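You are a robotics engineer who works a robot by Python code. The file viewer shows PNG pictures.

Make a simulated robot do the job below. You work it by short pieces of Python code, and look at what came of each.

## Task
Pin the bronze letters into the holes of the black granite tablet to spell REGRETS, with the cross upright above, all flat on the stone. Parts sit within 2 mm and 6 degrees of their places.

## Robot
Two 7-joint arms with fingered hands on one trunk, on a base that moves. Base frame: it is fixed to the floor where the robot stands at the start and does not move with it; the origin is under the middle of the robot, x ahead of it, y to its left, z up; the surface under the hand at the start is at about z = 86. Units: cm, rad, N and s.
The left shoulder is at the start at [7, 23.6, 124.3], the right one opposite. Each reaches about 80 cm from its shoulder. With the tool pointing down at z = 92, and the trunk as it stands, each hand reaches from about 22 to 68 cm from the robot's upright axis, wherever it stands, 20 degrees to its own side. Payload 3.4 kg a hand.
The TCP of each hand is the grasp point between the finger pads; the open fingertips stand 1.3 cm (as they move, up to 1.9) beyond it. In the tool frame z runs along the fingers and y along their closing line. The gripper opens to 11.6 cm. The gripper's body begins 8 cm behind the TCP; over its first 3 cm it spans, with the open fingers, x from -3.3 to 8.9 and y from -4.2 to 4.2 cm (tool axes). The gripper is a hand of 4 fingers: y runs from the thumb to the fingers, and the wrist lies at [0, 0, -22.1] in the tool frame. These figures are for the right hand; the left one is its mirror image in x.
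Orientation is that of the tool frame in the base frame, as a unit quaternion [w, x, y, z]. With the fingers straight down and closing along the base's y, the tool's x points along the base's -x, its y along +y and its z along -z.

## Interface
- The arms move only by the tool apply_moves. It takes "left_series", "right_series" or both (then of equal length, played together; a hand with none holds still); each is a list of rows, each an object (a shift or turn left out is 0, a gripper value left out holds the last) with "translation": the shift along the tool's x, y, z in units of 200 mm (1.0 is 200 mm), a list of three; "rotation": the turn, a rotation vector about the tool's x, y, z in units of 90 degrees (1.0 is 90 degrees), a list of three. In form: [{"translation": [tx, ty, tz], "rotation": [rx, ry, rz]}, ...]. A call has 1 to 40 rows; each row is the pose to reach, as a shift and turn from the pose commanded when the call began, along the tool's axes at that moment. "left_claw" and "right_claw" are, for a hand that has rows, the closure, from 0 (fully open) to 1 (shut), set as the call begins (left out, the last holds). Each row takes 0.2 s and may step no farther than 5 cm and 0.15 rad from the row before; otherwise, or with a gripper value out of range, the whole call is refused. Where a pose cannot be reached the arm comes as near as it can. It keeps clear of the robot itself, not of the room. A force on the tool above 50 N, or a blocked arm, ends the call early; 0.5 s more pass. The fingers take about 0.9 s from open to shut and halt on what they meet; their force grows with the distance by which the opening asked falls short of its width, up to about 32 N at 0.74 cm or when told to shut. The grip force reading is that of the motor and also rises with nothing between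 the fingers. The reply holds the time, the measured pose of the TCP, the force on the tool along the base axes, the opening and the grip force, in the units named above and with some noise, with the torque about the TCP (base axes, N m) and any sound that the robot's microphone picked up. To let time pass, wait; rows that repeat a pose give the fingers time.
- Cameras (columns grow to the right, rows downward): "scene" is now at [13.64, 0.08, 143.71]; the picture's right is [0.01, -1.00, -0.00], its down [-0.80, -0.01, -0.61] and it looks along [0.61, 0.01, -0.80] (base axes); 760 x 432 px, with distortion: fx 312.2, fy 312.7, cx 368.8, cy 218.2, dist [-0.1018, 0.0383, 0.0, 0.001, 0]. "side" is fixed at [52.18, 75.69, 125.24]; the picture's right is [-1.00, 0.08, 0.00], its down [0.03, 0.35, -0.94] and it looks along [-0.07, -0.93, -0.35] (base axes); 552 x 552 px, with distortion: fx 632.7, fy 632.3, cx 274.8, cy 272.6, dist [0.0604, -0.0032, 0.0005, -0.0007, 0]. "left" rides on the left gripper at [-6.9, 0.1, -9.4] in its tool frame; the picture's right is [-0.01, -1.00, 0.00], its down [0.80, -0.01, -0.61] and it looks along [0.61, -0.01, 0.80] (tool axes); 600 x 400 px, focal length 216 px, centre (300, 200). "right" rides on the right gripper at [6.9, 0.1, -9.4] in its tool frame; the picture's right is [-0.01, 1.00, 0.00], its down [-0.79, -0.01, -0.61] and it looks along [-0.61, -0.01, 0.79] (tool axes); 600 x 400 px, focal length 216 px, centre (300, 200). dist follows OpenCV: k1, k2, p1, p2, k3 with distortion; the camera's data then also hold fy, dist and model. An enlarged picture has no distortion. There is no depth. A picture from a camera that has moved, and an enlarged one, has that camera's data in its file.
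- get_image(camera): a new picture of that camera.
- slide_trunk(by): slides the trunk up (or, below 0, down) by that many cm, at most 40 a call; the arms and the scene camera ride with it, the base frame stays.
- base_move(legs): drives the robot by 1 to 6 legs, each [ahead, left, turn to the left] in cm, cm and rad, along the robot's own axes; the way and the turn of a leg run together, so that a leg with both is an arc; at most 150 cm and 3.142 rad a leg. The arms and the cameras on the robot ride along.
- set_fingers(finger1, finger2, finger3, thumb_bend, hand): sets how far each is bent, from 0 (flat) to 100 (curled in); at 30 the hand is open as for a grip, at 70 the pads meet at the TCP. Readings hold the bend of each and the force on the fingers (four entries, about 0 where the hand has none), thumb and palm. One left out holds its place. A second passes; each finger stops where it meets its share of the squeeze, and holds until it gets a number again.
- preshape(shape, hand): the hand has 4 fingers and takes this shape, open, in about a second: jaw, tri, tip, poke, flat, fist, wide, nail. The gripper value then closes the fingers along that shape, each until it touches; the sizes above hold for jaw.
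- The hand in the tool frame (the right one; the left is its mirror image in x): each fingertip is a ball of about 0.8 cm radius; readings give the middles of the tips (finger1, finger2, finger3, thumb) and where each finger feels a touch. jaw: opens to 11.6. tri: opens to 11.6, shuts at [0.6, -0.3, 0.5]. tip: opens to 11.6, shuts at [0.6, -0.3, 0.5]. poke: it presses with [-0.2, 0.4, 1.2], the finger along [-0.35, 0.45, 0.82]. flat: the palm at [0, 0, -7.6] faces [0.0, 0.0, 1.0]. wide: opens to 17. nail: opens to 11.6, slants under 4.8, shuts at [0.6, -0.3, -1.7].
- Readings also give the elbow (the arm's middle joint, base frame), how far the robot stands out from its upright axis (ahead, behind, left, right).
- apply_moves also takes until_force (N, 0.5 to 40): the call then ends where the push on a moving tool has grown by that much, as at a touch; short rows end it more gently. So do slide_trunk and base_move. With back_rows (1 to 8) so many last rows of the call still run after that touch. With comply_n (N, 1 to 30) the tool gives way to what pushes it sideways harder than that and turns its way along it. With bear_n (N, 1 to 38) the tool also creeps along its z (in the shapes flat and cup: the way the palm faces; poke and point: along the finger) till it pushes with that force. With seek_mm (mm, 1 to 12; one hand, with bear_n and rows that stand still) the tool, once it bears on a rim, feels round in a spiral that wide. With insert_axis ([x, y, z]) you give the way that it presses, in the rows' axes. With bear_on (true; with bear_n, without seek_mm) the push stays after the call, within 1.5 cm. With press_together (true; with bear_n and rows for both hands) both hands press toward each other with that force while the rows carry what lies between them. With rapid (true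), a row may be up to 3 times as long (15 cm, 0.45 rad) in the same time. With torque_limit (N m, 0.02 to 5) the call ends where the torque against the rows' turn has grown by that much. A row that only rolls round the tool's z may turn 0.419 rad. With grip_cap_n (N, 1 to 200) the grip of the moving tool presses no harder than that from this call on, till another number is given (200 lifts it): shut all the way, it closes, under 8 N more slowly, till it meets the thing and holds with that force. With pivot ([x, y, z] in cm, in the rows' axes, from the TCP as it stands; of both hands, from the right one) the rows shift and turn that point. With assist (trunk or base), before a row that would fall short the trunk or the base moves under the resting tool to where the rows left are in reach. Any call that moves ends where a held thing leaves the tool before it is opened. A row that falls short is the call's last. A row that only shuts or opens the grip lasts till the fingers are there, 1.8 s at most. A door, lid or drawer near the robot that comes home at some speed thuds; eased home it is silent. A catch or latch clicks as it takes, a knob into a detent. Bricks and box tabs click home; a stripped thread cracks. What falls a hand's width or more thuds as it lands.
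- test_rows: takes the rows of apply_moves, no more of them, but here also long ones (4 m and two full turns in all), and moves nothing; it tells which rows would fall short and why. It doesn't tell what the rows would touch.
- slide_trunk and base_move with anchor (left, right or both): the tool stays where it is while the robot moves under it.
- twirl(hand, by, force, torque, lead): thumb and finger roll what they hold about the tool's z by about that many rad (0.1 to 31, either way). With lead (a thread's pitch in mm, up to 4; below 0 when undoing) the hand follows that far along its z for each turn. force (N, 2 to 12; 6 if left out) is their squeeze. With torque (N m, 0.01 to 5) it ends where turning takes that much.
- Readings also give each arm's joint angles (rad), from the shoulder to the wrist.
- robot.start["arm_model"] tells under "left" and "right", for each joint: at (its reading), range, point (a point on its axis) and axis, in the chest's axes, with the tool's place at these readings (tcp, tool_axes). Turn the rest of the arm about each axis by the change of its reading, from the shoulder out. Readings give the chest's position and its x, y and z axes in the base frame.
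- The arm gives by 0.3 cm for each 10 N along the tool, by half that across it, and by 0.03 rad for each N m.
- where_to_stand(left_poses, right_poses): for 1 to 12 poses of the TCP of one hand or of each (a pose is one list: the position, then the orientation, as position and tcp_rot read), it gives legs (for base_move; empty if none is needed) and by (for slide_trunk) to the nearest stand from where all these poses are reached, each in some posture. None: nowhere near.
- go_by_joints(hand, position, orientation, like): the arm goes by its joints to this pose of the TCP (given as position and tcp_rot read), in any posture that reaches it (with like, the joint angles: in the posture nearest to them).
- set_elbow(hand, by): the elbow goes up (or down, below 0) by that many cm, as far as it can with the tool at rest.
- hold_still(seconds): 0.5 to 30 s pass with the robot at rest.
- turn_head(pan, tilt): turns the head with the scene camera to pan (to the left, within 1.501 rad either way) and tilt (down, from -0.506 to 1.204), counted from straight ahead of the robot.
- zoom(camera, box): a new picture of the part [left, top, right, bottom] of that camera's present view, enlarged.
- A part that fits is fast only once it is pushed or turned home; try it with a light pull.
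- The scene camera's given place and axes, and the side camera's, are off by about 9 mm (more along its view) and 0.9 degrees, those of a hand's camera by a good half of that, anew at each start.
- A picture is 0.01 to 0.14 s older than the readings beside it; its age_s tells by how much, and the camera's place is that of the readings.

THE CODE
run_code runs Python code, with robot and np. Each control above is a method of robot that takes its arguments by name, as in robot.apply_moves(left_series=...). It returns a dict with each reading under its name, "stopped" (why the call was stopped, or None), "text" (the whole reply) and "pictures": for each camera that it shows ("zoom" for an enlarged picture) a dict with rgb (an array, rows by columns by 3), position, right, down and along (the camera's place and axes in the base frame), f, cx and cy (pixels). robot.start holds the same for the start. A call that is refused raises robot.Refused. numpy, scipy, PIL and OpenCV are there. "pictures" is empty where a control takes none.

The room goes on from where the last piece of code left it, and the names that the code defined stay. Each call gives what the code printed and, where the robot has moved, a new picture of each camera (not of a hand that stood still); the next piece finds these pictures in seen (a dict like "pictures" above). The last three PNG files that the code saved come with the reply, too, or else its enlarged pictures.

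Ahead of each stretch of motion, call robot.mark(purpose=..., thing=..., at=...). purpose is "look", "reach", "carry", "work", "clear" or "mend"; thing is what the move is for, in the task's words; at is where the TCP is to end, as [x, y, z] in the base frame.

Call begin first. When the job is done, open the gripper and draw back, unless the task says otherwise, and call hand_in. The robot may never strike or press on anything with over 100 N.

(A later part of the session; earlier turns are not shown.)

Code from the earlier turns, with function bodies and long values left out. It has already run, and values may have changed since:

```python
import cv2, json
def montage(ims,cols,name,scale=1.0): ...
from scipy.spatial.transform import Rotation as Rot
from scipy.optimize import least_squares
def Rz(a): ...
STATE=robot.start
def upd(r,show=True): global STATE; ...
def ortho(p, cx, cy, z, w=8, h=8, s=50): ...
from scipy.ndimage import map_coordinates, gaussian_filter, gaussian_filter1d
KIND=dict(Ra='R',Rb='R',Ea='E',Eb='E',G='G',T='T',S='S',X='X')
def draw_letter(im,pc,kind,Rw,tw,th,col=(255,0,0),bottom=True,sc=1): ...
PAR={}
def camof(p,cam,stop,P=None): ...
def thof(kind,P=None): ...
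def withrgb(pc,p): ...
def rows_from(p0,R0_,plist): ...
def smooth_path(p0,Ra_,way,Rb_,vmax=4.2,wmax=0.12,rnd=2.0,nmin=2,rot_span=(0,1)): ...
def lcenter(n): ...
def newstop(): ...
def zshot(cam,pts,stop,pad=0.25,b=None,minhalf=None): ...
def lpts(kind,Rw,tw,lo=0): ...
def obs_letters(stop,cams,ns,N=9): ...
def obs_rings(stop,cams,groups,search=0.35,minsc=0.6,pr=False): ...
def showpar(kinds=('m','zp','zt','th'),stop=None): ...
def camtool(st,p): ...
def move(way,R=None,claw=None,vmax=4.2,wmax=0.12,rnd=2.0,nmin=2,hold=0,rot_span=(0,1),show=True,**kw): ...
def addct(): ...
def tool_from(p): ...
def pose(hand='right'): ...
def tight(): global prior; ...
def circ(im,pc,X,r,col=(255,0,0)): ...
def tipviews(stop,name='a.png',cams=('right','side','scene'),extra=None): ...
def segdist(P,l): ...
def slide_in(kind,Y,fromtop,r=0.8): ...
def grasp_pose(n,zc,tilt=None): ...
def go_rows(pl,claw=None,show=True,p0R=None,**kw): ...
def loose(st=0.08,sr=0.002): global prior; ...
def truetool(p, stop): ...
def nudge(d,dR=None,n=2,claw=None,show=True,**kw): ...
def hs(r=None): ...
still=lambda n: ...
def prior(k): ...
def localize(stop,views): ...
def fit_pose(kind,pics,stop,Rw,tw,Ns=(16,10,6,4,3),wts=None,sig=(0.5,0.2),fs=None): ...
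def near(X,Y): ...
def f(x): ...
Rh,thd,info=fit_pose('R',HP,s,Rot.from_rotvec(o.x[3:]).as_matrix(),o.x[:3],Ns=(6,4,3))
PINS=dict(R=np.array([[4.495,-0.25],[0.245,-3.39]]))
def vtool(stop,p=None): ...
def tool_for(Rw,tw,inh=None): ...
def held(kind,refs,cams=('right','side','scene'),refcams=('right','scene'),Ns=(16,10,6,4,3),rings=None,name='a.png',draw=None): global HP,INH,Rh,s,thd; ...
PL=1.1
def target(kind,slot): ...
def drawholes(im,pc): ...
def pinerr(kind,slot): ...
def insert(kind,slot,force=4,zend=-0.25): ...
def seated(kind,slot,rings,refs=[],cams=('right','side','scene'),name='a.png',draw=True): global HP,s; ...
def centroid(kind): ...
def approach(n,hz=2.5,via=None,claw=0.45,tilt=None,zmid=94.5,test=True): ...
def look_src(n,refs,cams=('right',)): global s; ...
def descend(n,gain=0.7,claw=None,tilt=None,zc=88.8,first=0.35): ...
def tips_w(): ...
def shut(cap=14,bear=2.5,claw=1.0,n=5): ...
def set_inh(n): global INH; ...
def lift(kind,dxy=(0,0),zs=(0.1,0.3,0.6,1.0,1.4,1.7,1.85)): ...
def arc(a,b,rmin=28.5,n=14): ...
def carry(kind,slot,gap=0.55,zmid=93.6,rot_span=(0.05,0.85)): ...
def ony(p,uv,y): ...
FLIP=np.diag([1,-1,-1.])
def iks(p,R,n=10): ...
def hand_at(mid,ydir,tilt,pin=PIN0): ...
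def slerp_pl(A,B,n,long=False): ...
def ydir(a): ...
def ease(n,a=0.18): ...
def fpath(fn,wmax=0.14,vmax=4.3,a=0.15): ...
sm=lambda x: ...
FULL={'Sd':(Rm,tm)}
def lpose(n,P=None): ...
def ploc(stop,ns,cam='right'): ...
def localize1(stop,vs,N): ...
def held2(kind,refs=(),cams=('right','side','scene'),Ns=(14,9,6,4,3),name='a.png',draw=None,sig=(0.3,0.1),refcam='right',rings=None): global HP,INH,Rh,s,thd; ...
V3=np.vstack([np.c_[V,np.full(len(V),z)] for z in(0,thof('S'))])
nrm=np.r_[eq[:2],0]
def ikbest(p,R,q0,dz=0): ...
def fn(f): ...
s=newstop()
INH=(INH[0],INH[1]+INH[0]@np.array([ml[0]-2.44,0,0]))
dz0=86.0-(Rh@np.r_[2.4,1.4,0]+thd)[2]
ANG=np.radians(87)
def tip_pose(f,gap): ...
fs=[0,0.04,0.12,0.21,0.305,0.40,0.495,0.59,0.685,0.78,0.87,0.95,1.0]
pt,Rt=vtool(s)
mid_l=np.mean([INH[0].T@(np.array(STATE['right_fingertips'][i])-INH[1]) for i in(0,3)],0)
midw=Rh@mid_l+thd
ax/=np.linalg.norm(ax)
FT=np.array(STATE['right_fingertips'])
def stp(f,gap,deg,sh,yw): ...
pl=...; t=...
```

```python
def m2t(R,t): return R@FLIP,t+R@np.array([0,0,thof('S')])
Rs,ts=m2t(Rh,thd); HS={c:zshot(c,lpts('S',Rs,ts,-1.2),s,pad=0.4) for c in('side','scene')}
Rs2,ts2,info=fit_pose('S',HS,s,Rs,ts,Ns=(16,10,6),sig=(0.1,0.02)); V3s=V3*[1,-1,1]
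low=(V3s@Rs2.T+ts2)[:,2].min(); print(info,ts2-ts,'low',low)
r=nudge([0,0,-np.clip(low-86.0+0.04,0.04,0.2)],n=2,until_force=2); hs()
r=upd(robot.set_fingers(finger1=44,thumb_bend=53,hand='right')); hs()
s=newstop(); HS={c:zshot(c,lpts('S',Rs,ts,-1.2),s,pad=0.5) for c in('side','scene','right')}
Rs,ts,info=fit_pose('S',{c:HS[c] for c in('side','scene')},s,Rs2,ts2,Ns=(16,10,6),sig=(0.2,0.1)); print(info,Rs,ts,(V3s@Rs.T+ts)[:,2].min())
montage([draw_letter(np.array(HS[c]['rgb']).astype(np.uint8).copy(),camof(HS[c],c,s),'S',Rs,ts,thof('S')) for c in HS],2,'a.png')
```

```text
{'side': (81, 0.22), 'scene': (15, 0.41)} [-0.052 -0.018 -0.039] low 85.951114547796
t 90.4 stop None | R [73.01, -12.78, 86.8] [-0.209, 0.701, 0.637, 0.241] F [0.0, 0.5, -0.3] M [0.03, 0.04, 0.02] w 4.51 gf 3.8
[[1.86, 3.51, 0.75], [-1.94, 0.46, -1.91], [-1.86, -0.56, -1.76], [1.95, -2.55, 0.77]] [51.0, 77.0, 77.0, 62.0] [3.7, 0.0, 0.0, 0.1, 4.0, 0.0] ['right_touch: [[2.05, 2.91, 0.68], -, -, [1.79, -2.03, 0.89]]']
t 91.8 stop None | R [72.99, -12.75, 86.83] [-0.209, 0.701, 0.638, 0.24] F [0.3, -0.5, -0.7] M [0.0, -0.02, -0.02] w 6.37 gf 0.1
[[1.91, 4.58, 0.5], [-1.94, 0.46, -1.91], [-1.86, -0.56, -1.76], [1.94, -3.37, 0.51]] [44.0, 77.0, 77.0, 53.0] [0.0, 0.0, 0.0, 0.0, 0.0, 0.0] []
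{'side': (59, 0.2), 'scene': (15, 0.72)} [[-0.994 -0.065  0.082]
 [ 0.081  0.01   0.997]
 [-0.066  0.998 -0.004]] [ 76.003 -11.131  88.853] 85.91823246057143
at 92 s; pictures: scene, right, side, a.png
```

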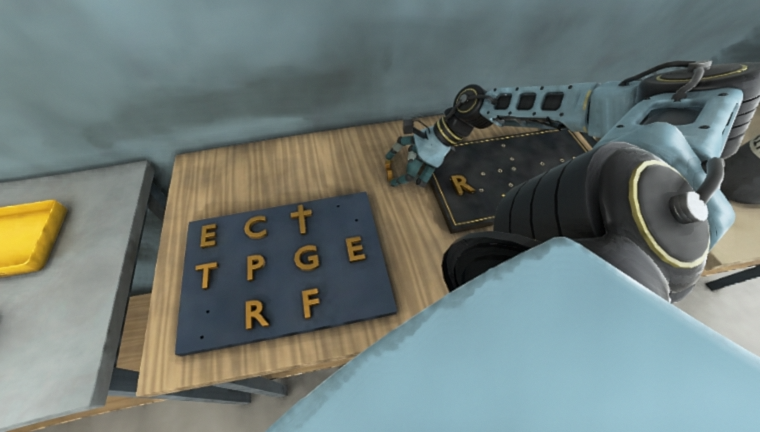

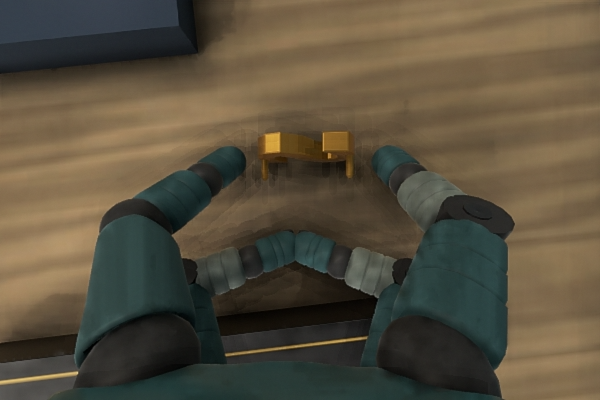

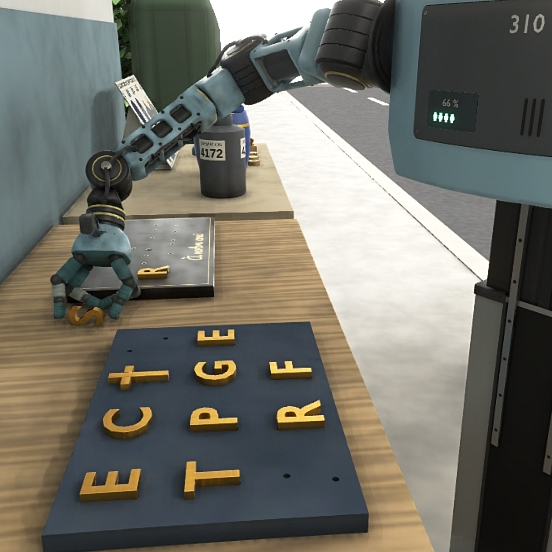

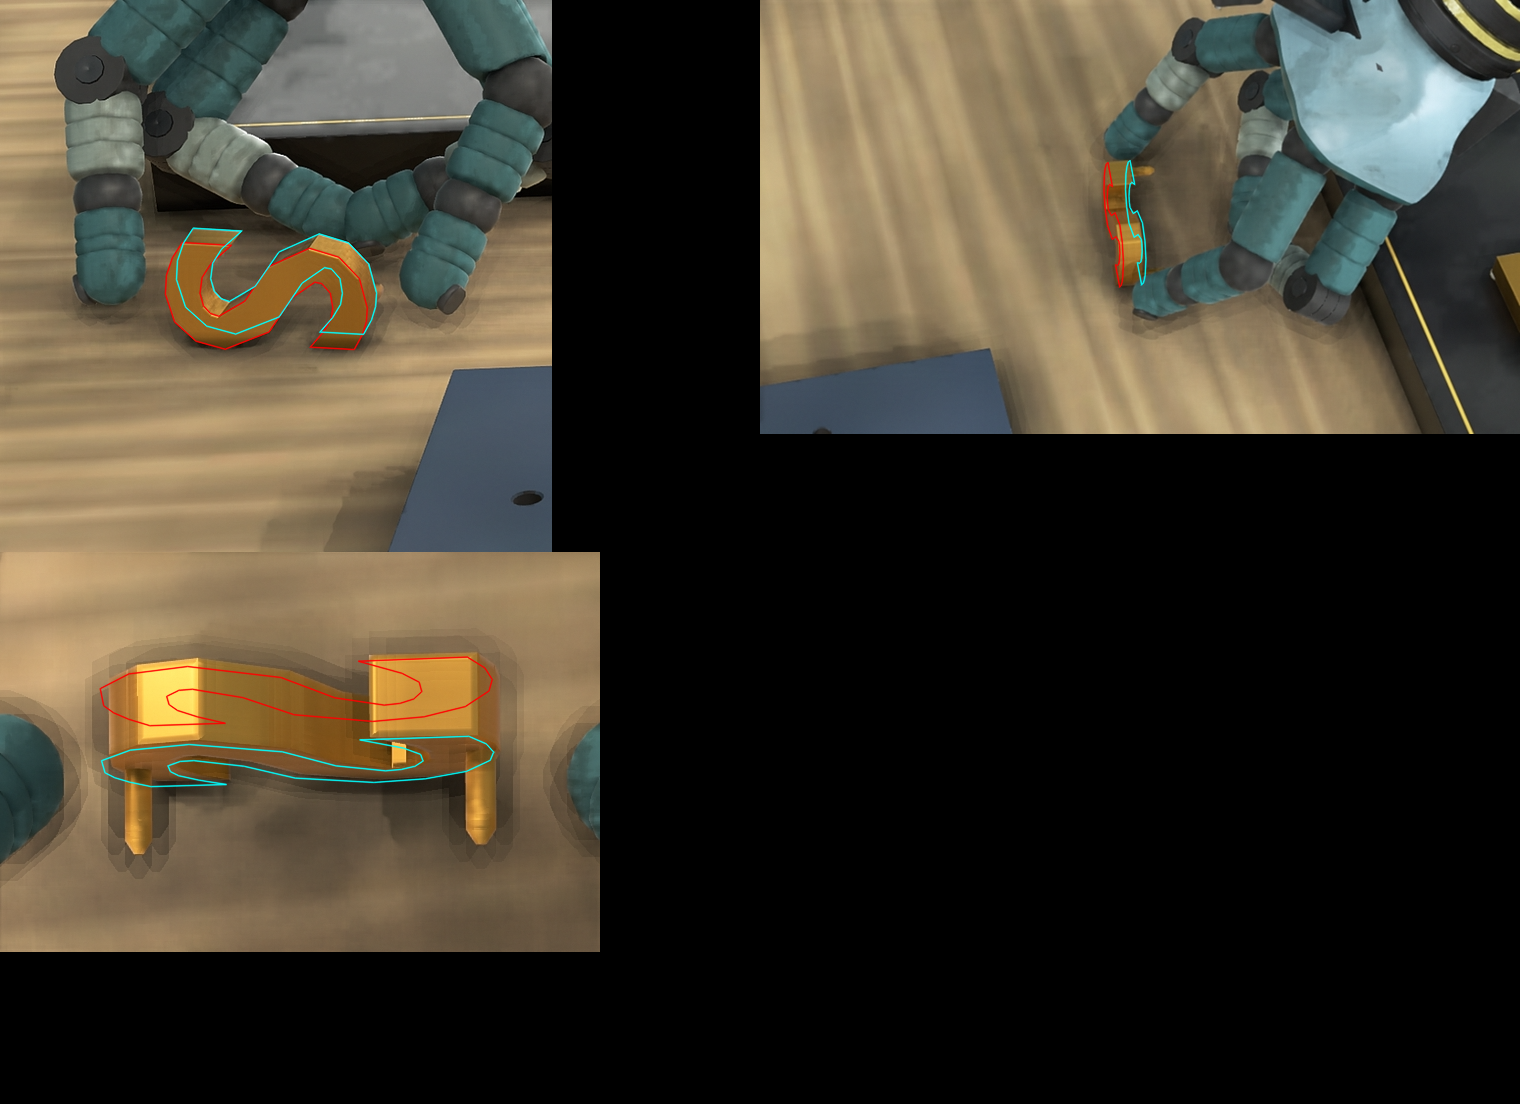

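```python
ts[2]+=85.98-(V3s@Rs.T+ts)[:,2].min()
FULL['Se']=(Rs,ts); KIND['Se']='S'
a=Rs@np.array([5.6,-1.15,0.45])+ts; b=Rs@np.array([-0.7,-1.63,0.45])+ts; print(a,b)
midE=(a+b)/2; ydE=(b-a)/np.linalg.norm(b-a); PIN2=np.array([1.89,0.9,0.6])
def hand_at3(mid,y,tilt,pin):
    y=np.array(y,float); z=np.array([0,0,-1.]); z=z-y*(z@y); z/=np.linalg.norm(z); R=np.c_[np.cross(y,z),y,z]@Rot.from_rotvec([0,-np.radians(tilt),0]).as_matrix()
    return np.array(mid,float)-R@pin,R
pt,Rt=pose()
for T2 in (56,54,52,50):
    pg,Rg=hand_at3(midE,ydE,T2,PIN2); m0=pt+Rt@PIN2; rv=Rot.from_matrix(Rg@Rt.T).as_rotvec()
    def fn(f):
        R=Rot.from_rotvec(rv*f).as_matrix()@Rt; m=m0+(midE+[0,0,0.3]-m0)*f+[0,0,0.6*np.sin(np.pi*min(1,f))]; return m-R@PIN2,R
    pl=fpath(fn,wmax=0.14,a=0.2)
    t=robot.test_rows(right_series=rows_from(pt,Rt,pl+[(pg,Rg)]))['text']; print(T2,len(pl),m0-midE,t[:170])
    if t.startswith('every'): break
inh=(Rg.T@Rs,Rg.T@(ts-pg)); Rg_,tg_=target('S','S'); E=tool_for(Rg_,tg_+[0,0,1.6],inh); print('end z axis',E[1][:,2],'tips',np.array(STATE['right_fingertips'])@E[1].T+E[0])
A=(pg+[0,0,6],Rg); rv2=Rot.from_matrix(A[1].T@E[1]).as_rotvec(); print(rv2)
seq=pl[3::4]+[(pg,Rg),A]+slerp_pl(A,(E[0]+[0,0,3],E[1]),12,long=rv2[2]<0)+[E]
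print(robot.test_rows(right_series=rows_from(pt,Rt,seq))['text'][:200])
```

```text
[ 70.546 -10.238  87.396] [ 76.842 -10.756  87.332]
56 15 [ 0.498 -0.61  -0.008] every row is in reach
right fingertips at the last pose, as now bent (base frame): [[77.3, -10.6, 87.4], [73.1, -10.4, 91.9], [72.2, -10.4, 91.9], [69.4, -9.9, 87.5]]
end z axis [ 0.056 -0.56  -0.827] tips [[ 62.542 -55.803  90.159]
 [ 66.19  -50.877  89.984]
 [ 67.22  -50.926  89.905]
 [ 70.455 -55.043  90.168]]
[0.567 0.205 2.96 ]
every row is in reach
right fingertips at the last pose, as now bent (base frame): [[62.6, -55.7, 90.0], [66.3, -50.8, 89.8], [67.2, -50.8, 89.7], [70.4, -54.9, 90.0]]
at 92 s; pictures: scene, side
```

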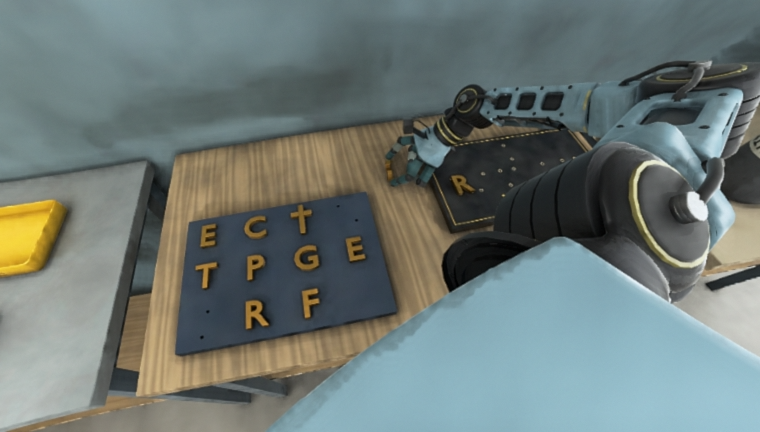

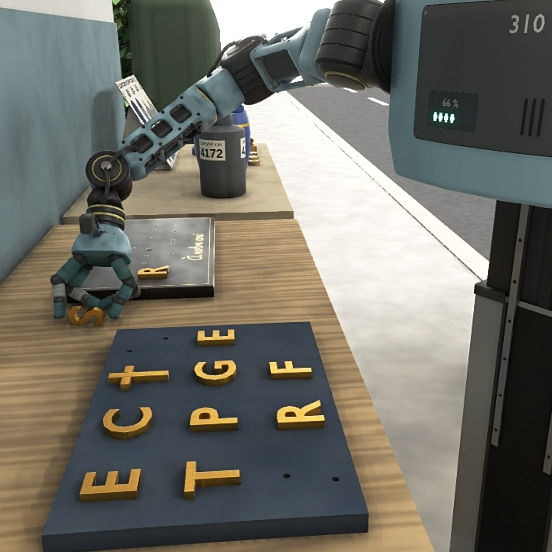

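```python
robot.mark(purpose='mend',thing='bronze letter S (standing on its edge, grip from the face side)',at=[float(x) for x in pg])
pl=[(p_-[0,0,0.3*f],R_) for (p_,R_),f in zip(pl,np.linspace(0,1,len(pl)))]
r=go_rows(pl,p0R=(pt,Rt)); hs(); print(r['right_elbow'],r['right_joint angles'])
p,R=pose(); INH=(R.T@Rs,R.T@(ts-p))
nv=held2('S',cams=('right',),Ns=(20,14,9,6,4,3)); print(thd-ts,tips_w()); tipviews(s,'b.png')
```

```text
t 95.0 stop None | R [72.65, -10.85, 89.32] [0.313, 0.65, 0.6, -0.345] F [-1.0, -0.1, -0.6] M [-0.01, -0.02, 0.01] w 6.36 gf 0.0
[[1.91, 4.58, 0.5], [-1.94, 0.46, -1.91], [-1.86, -0.56, -1.76], [1.94, -3.37, 0.51]] [44.0, 77.0, 77.0, 53.0] [0.1, 0.1, 0.1, 0.1, 0.1, 0.0] []
[61.95, -12.88, 121.35] [1.529, 0.689, -2.278, 1.297, -1.649, 1.792, -1.834]
letter [ 75.933 -11.026  88.965] rv [0.027 2.136 2.151] {'right': (32, 0.13)} 
 slip in hand [ 0.032 -0.075 -0.151] [0.008 0.014 0.004] tool [ 72.598 -10.851  89.4  ]
 tips in letter frame [[-1.13, -1.54, 0.56], [6.8, -0.99, 0.51]]
[-0.07   0.105  0.051] [[ 77.205 -10.563  87.511]
 [ 73.115 -10.421  92.078]
 [ 72.091 -10.413  91.934]
 [ 69.283  -9.891  87.537]]
at 95 s; pictures: scene, right, side, a.png, b.png
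```

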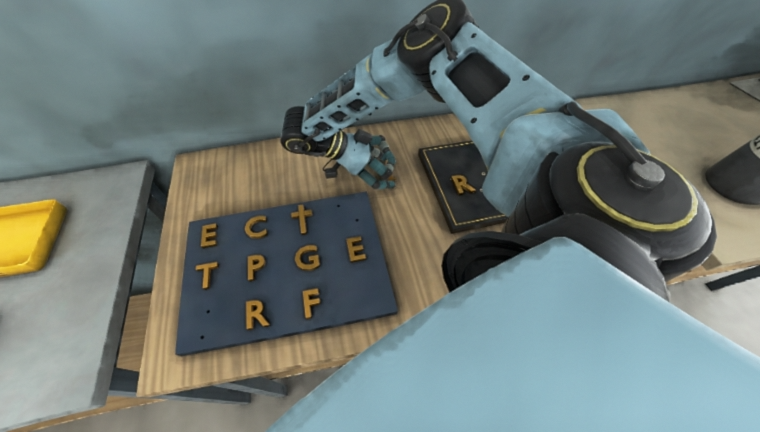

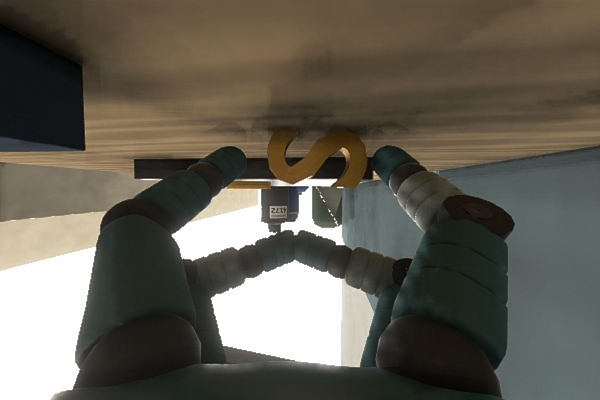

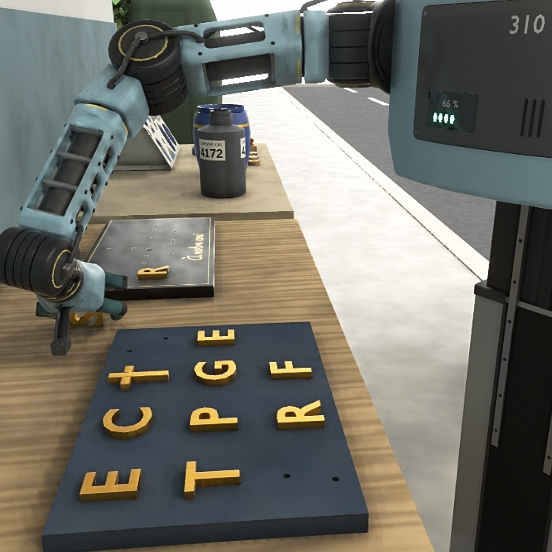

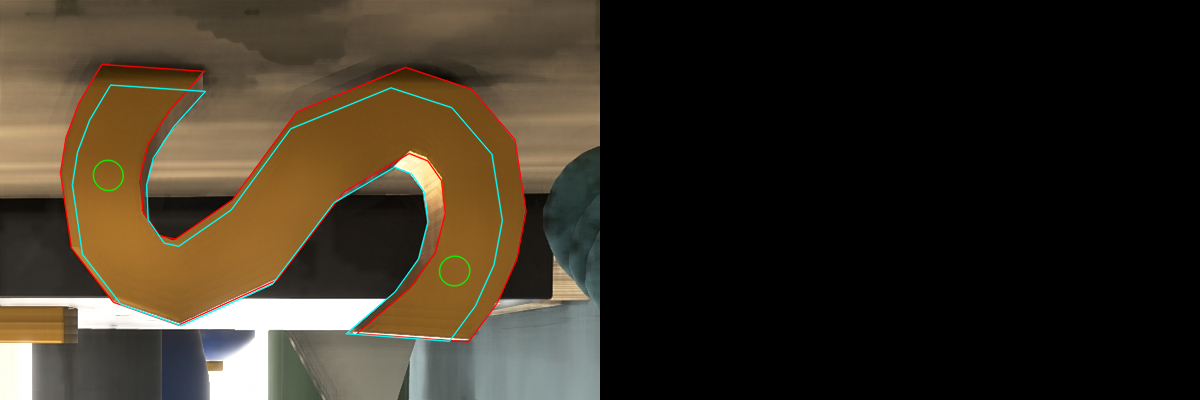

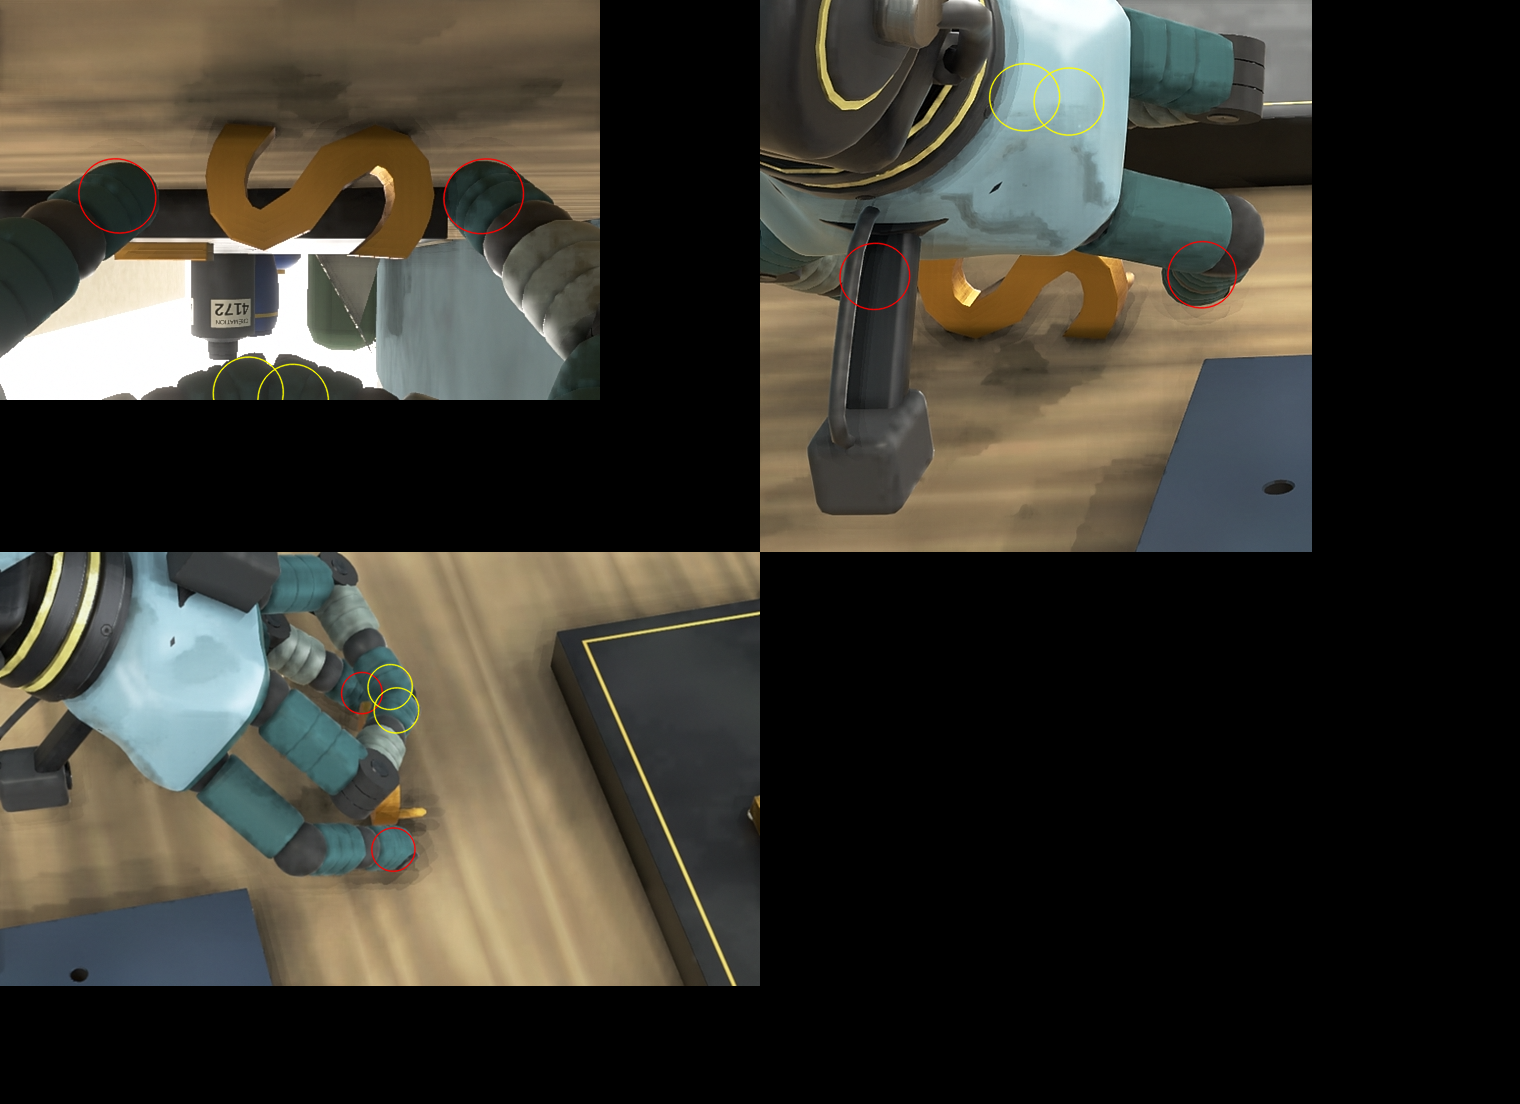

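```python
def padhole(p,pc,xy,s_=100,search=0.45):
    Wd=2*(search+0.55); im=ortho(withrgb(pc,p),xy[0],xy[1],88.0,Wd,Wd,s_).astype(np.float32); g=im[...,2]
    n=int(0.5*s_); yy,xx=np.mgrid[-n:n+1,-n:n+1]; tm_=gaussian_filter((np.hypot(xx,yy)/s_>0.32).astype(np.float32),2)
    cc=cv2.matchTemplate(g,tm_,cv2.TM_CCOEFF_NORMED); v,u=np.unravel_index(np.argmax(cc),cc.shape); c=np.array([u+n,v+n],float)
    an=np.linspace(0,2*np.pi,72,endpoint=False); dirs=np.c_[np.cos(an),np.sin(an)]; rs=np.arange(0.2*s_,0.46*s_,0.5)
    for it in range(2):
        pts=c+dirs[:,None,:]*rs[None,:,None]; pr=map_coordinates(g,[pts[...,1],pts[...,0]],order=1,mode='nearest')
        gr=gaussian_filter1d(pr,3,axis=1,order=1); w=np.clip(gr-0.5*gr.max(1,keepdims=True),0,None)+1e-9; re=(w*rs).sum(1)/w.sum(1); E_=c+dirs*re[:,None]
        o=least_squares(lambda a:np.linalg.norm(E_-a[:2],axis=1)-a[2],np.r_[c,re.mean()],loss='cauchy',f_scale=1.5); c=o.x[:2]
    return np.array([xy[0]+Wd/2-c[1]/s_,xy[1]+Wd/2-c[0]/s_,88.0]),float(cc.max()),o.x[2]/s_
def pins_from_pad(n,guess,refs,cams=('scene','side'),search=0.45):
    Rw,tw=lpose(n); out=[]
    for cam in cams:
        if cam=='scene': ploc(s,refs,'scene')
        P=np.array([Rw@np.r_[g,0]+tw for g in guess]); p=zshot(cam,np.vstack([P+[1,1,0],P-[1,1,0]]),s); pc=camof(p,cam,s); row=[]
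        for X in P:
            Y,sc,r_=padhole(p,pc,X[:2],search=search); row.append((Rw.T@(Y-tw))[:2]); print(n,cam,row[-1],round(sc,2),round(r_,3))
        out.append(row)
    return np.array(out)
o=pins_from_pad('S',PINS['S'],['T','Rb']); o2=pins_from_pad('Ra',PINS['R'],['X','Eb'])
r=upd(robot.set_fingers(finger1=68,thumb_bend=70,hand='right')); hs()
r=upd(robot.hold_still(seconds=0.5)); hs()
```

```text
ploc [ 0.002 -0.006  0.004  0.     0.    -0.   ] [('T', 160, 0.2), ('Rb', 151, 0.22)]
S scene [ 4.564 -1.846] 0.98 0.301
S scene [ 0.254 -1.041] 0.97 0.3
S side [ 4.597 -1.717] 0.95 0.3
S side [ 0.285 -0.916] 0.96 0.308
ploc [ 0.01   0.003 -0.011 -0.     0.     0.   ] [('X', 120, 0.07), ('Eb', 150, 0.09)]
Ra scene [ 4.426 -0.27 ] 0.96 0.297
Ra scene [ 0.212 -3.397] 0.98 0.324
Ra side [ 4.471 -0.17 ] 0.96 0.313
Ra side [ 0.226 -3.303] 0.96 0.313
t 96.3 stop None | R [72.65, -10.81, 89.34] [0.313, 0.649, 0.601, -0.344] F [-0.4, -0.2, 0.8] M [0.04, 0.01, 0.01] w 4.53 gf 4.8
[[1.9, 3.97, 0.6], [-1.94, 0.46, -1.91], [-1.86, -0.56, -1.76], [1.84, -1.97, 0.71]] [48.0, 77.0, 77.0, 66.0] [4.8, 0.1, 0.0, 0.0, 5.4, 0.0] ['right_touch: [[1.8, 3.38, 0.61], -, -, [1.92, -1.46, 0.85]]']
t 96.8 stop None | R [72.67, -10.82, 89.33] [0.313, 0.65, 0.601, -0.344] F [-0.6, 0.4, 0.6] M [-0.01, -0.03, 0.0] w 4.53 gf 4.8
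[[1.9, 3.97, 0.6], [-1.94, 0.46, -1.91], [-1.86, -0.56, -1.76], [1.84, -1.97, 0.71]] [48.0, 77.0, 77.0, 65.0] [5.0, 0.0, 0.0, 0.1, 5.0, 0.0] ['right_touch: [[1.88, 3.4, 0.53], -, -, [1.9, -1.37, 0.77]]']
at 97 s; pictures: scene, right, side, 635_zoom.png, 637_zoom.png, 639_zoom.png
```

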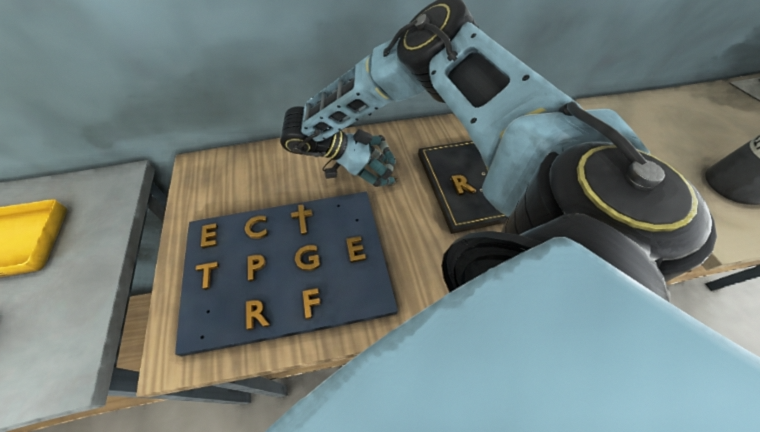

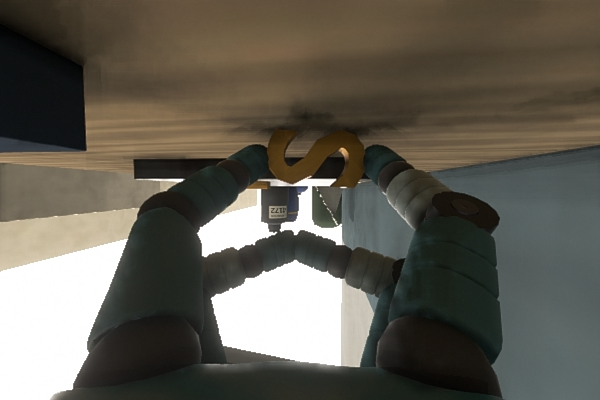

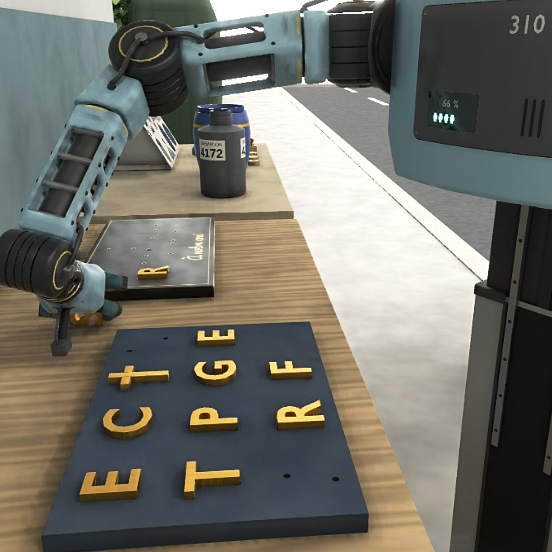

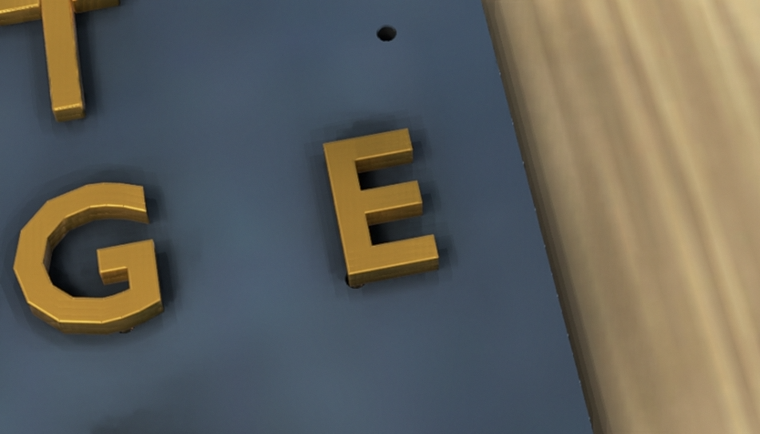

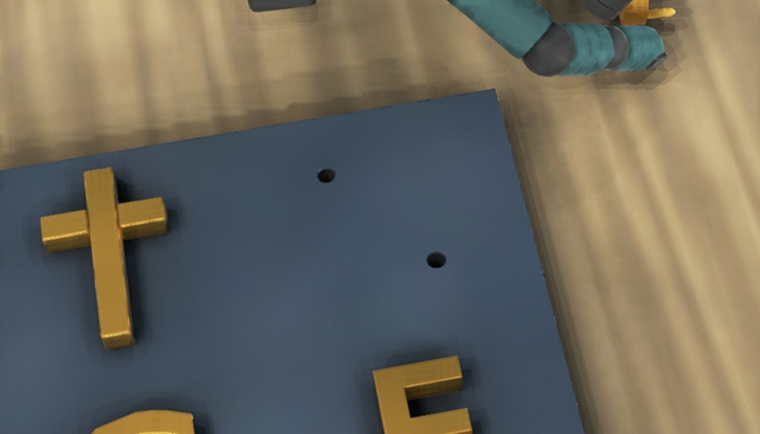

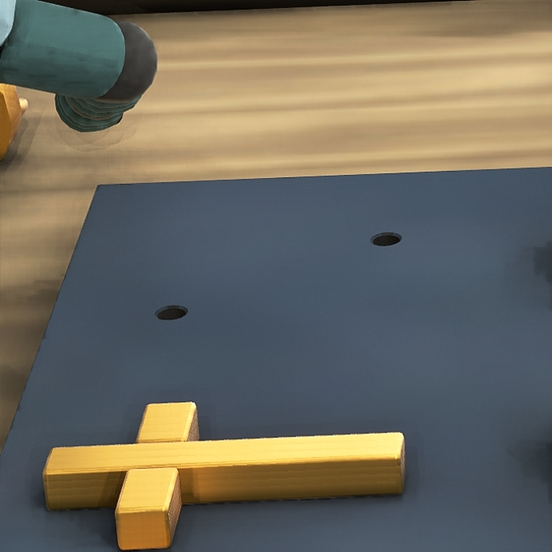

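```python
import inspect
PINS['S']=np.array([[4.585,-1.81],[0.275,-1.01]])
print(np.linalg.norm(PINS['S'][0]-PINS['S'][1]),np.linalg.norm(PAR['H','St']-PAR['H','Sb']))
INH0=INH
print('tips',[(INH[0].T@(np.array(STATE['right_fingertips'][i])-INH[1])).round(2).tolist() for i in(0,3)])
nv=held2('S',cams=('right','side','scene'),Ns=(20,14,9,6,4,3))
print(INH)
```

```text
4.383617227815403 4.396989074835457
tips [[-0.52, -1.54, 0.47], [5.41, -1.12, 0.3]]
letter [ 75.948 -11.004  88.867] rv [0.04  2.151 2.129] {'right': (30, 0.21), 'side': (32, 2.15), 'scene': (2, 2.17)} 
 slip in hand [-0.043 -0.032  0.077] [ 0.014 -0.018  0.003] tool [ 72.649 -10.756  89.303]
 tips in letter frame [[-0.55, -1.52, 0.6], [5.38, -1.13, 0.35]]
(array([[ 0.067, -0.816,  0.574],
       [-0.998, -0.067,  0.02 ],
       [ 0.022, -0.574, -0.818]]), array([0.355, 3.31 , 0.227]))
at 97 s; pictures: a.png
```

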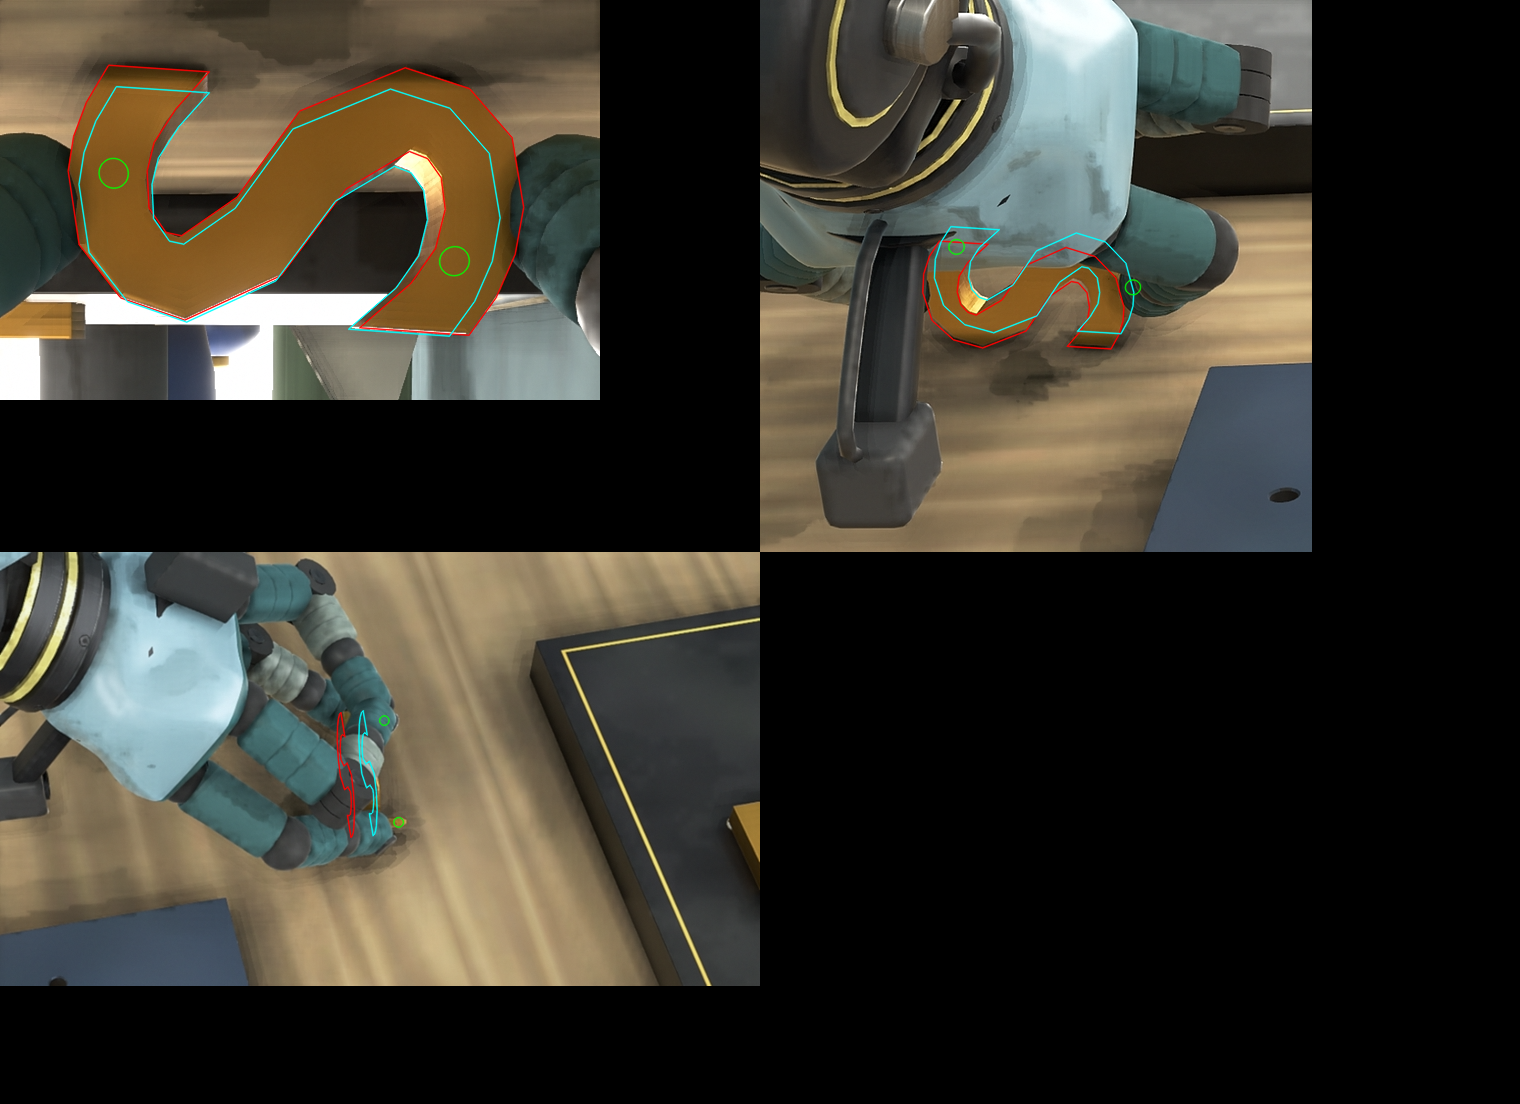

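```python
def plan_S(gap=0.6,zmid=96.0):
    pt,Rt=vtool(s); Rg_,tg_=target('S','S'); pd,Rd=tool_for(Rg_,tg_+[0,0,PL+gap])
    rv=Rot.from_matrix(Rt.T@Rd).as_rotvec()
    if rv[2]<0: rv=rv-2*np.pi*rv/np.linalg.norm(rv)
    cen=INH[0]@np.r_[2.41,-1.4,0.44]+INH[1]
    c0=pt+Rt@cen; c1=pd+Rd@cen
    def fn(f):
        g=np.clip((f-0.03)/0.92,0,1); R=Rt@Rot.from_rotvec(rv*g).as_matrix()
        c=c0+(c1-c0)*sm((f-0.1)/0.85)
        up=1-(1-min(1,f/0.3))**2; dn=sm((f-0.68)/0.32)
        c[2]=c0[2]+(zmid-c0[2])*up+(c1[2]-zmid)*dn
        return c-R@cen,R
    return pt,Rt,pd,Rd,rv,fn
pt,Rt,pd,Rd,rv,fn=plan_S()
print(pd,Rd,rv,np.linalg.norm(rv))
pl=fpath(fn,wmax=0.145,a=0.1); print(len(pl))
print(robot.test_rows(right_series=rows_from(pt,Rt,pl))['text'][:500])
# clearance of hand points
HPTS=np.array([[10.5,2,-9],[10.5,-2,-9],[9,0,-7],[3.3,7,-5],[-3.3,7,-5],[3.3,-7,-5],[-3.3,-7,-5],[1.9,4,1.5],[1.9,-2,1.5],[-1.9,0,-0.9],[-3.3,4.2,-8],[-3.3,-4.2,-8]])
for p,R in pl[::2]:
    W=HPTS@R.T+p; L=(np.array([[x,y,z] for x in(0,4.86) for y in(0,-2.9) for z in(-1.1,0.9)])@INH[0].T+INH[1])@R.T+p
    print(p.round(1),'hand min z',W[:,2].min().round(1),W[:,2].argmin(),'letter min',L[:,2].min().round(1))
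```

```text
[ 67.011 -53.37   89.63 ] [[ 0.075 -0.997  0.028]
 [-0.815 -0.078 -0.574]
 [ 0.574  0.02  -0.818]] [0.529 0.152 2.969] 3.019399543074699
26
every row is in reach
right fingertips at the last pose, as now bent (base frame): [[63.2, -55.7, 90.6], [66.5, -50.9, 90.4], [67.4, -50.9, 90.3], [69.2, -55.3, 90.4]]
[ 72.6 -10.8  89.8] hand min z 86.2 0 letter min 86.1
[ 72.4 -10.6  92.9] hand min z 89.3 1 letter min 89.1
[ 71.9 -11.   95.6] hand min z 92.5 1 letter min 91.7
[ 71.2 -13.4  96.9] hand min z 93.9 8 letter min 93.0
[ 70.4 -17.7  96.8] hand min z 93.8 8 letter min 93.0
[ 69.4 -23.2  96.4] hand min z 93.5 8 letter min 92.8
[ 68.5 -29.4  96.1] hand min z 93.4 8 letter min 92.8
[ 67.8 -35.9  95.8] hand min z 93.5 8 letter min 92.9
[ 67.1 -42.   95.5] hand min z 93.7 8 letter min 93.1
[ 66.8 -47.3  94.5] hand min z 93.2 8 letter min 92.6
[ 66.7 -51.2  92.4] hand min z 91.6 8 letter min 90.9
[ 66.9 -53.2  90.4] hand min z 90.0 9 letter min 89.3
[ 67.  -53.4  89.6] hand min z 89.3 9 letter min 88.6
at 97 s; pictures: scene, side
```

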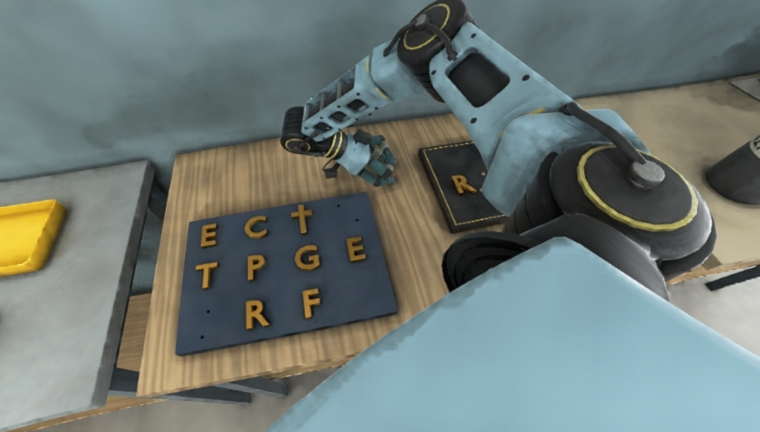

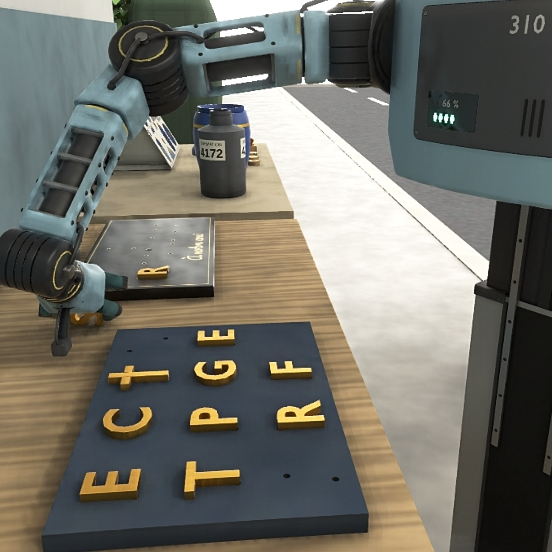

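```python
pt,Rt=vtool(s)
robot.mark(purpose='mend',thing='bronze letter S, lifted off the table and turned face up',at=[float(x) for x in pd])
r=go_rows([(pt+[0,0,dz],Rt) for dz in (0.25,0.8,1.6,2.2)],p0R=(pt,Rt)); hs()
nv=held2('S',cams=('right','side'),Ns=(14,9,6,4,3))
```

```text
t 98.2 stop None | R [72.77, -10.84, 91.52] [0.315, 0.648, 0.6, -0.347] F [0.0, 0.6, -0.8] M [-0.01, 0.0, 0.02] w 4.53 gf 5.5
[[1.9, 3.97, 0.6], [-1.94, 0.46, -1.91], [-1.86, -0.56, -1.76], [1.84, -1.97, 0.71]] [48.0, 77.0, 77.0, 65.0] [4.9, 0.0, 0.1, 0.0, 4.8, 0.0] ['right_touch: [[1.94, 3.39, 0.65], -, -, [1.87, -1.35, 0.69]]']
letter [ 76.013 -11.08   90.904] rv [0.036 2.111 2.179] {'right': (39, 0.14), 'side': (20, 1.65)} 
 slip in hand [0.028 0.    0.037] [-0.004  0.051 -0.005] tool [ 72.715 -10.754  91.425]
 tips in letter frame [[-0.55, -1.47, 0.6], [5.38, -1.09, 0.39]]
at 98 s; pictures: scene, right, side, a.png
```

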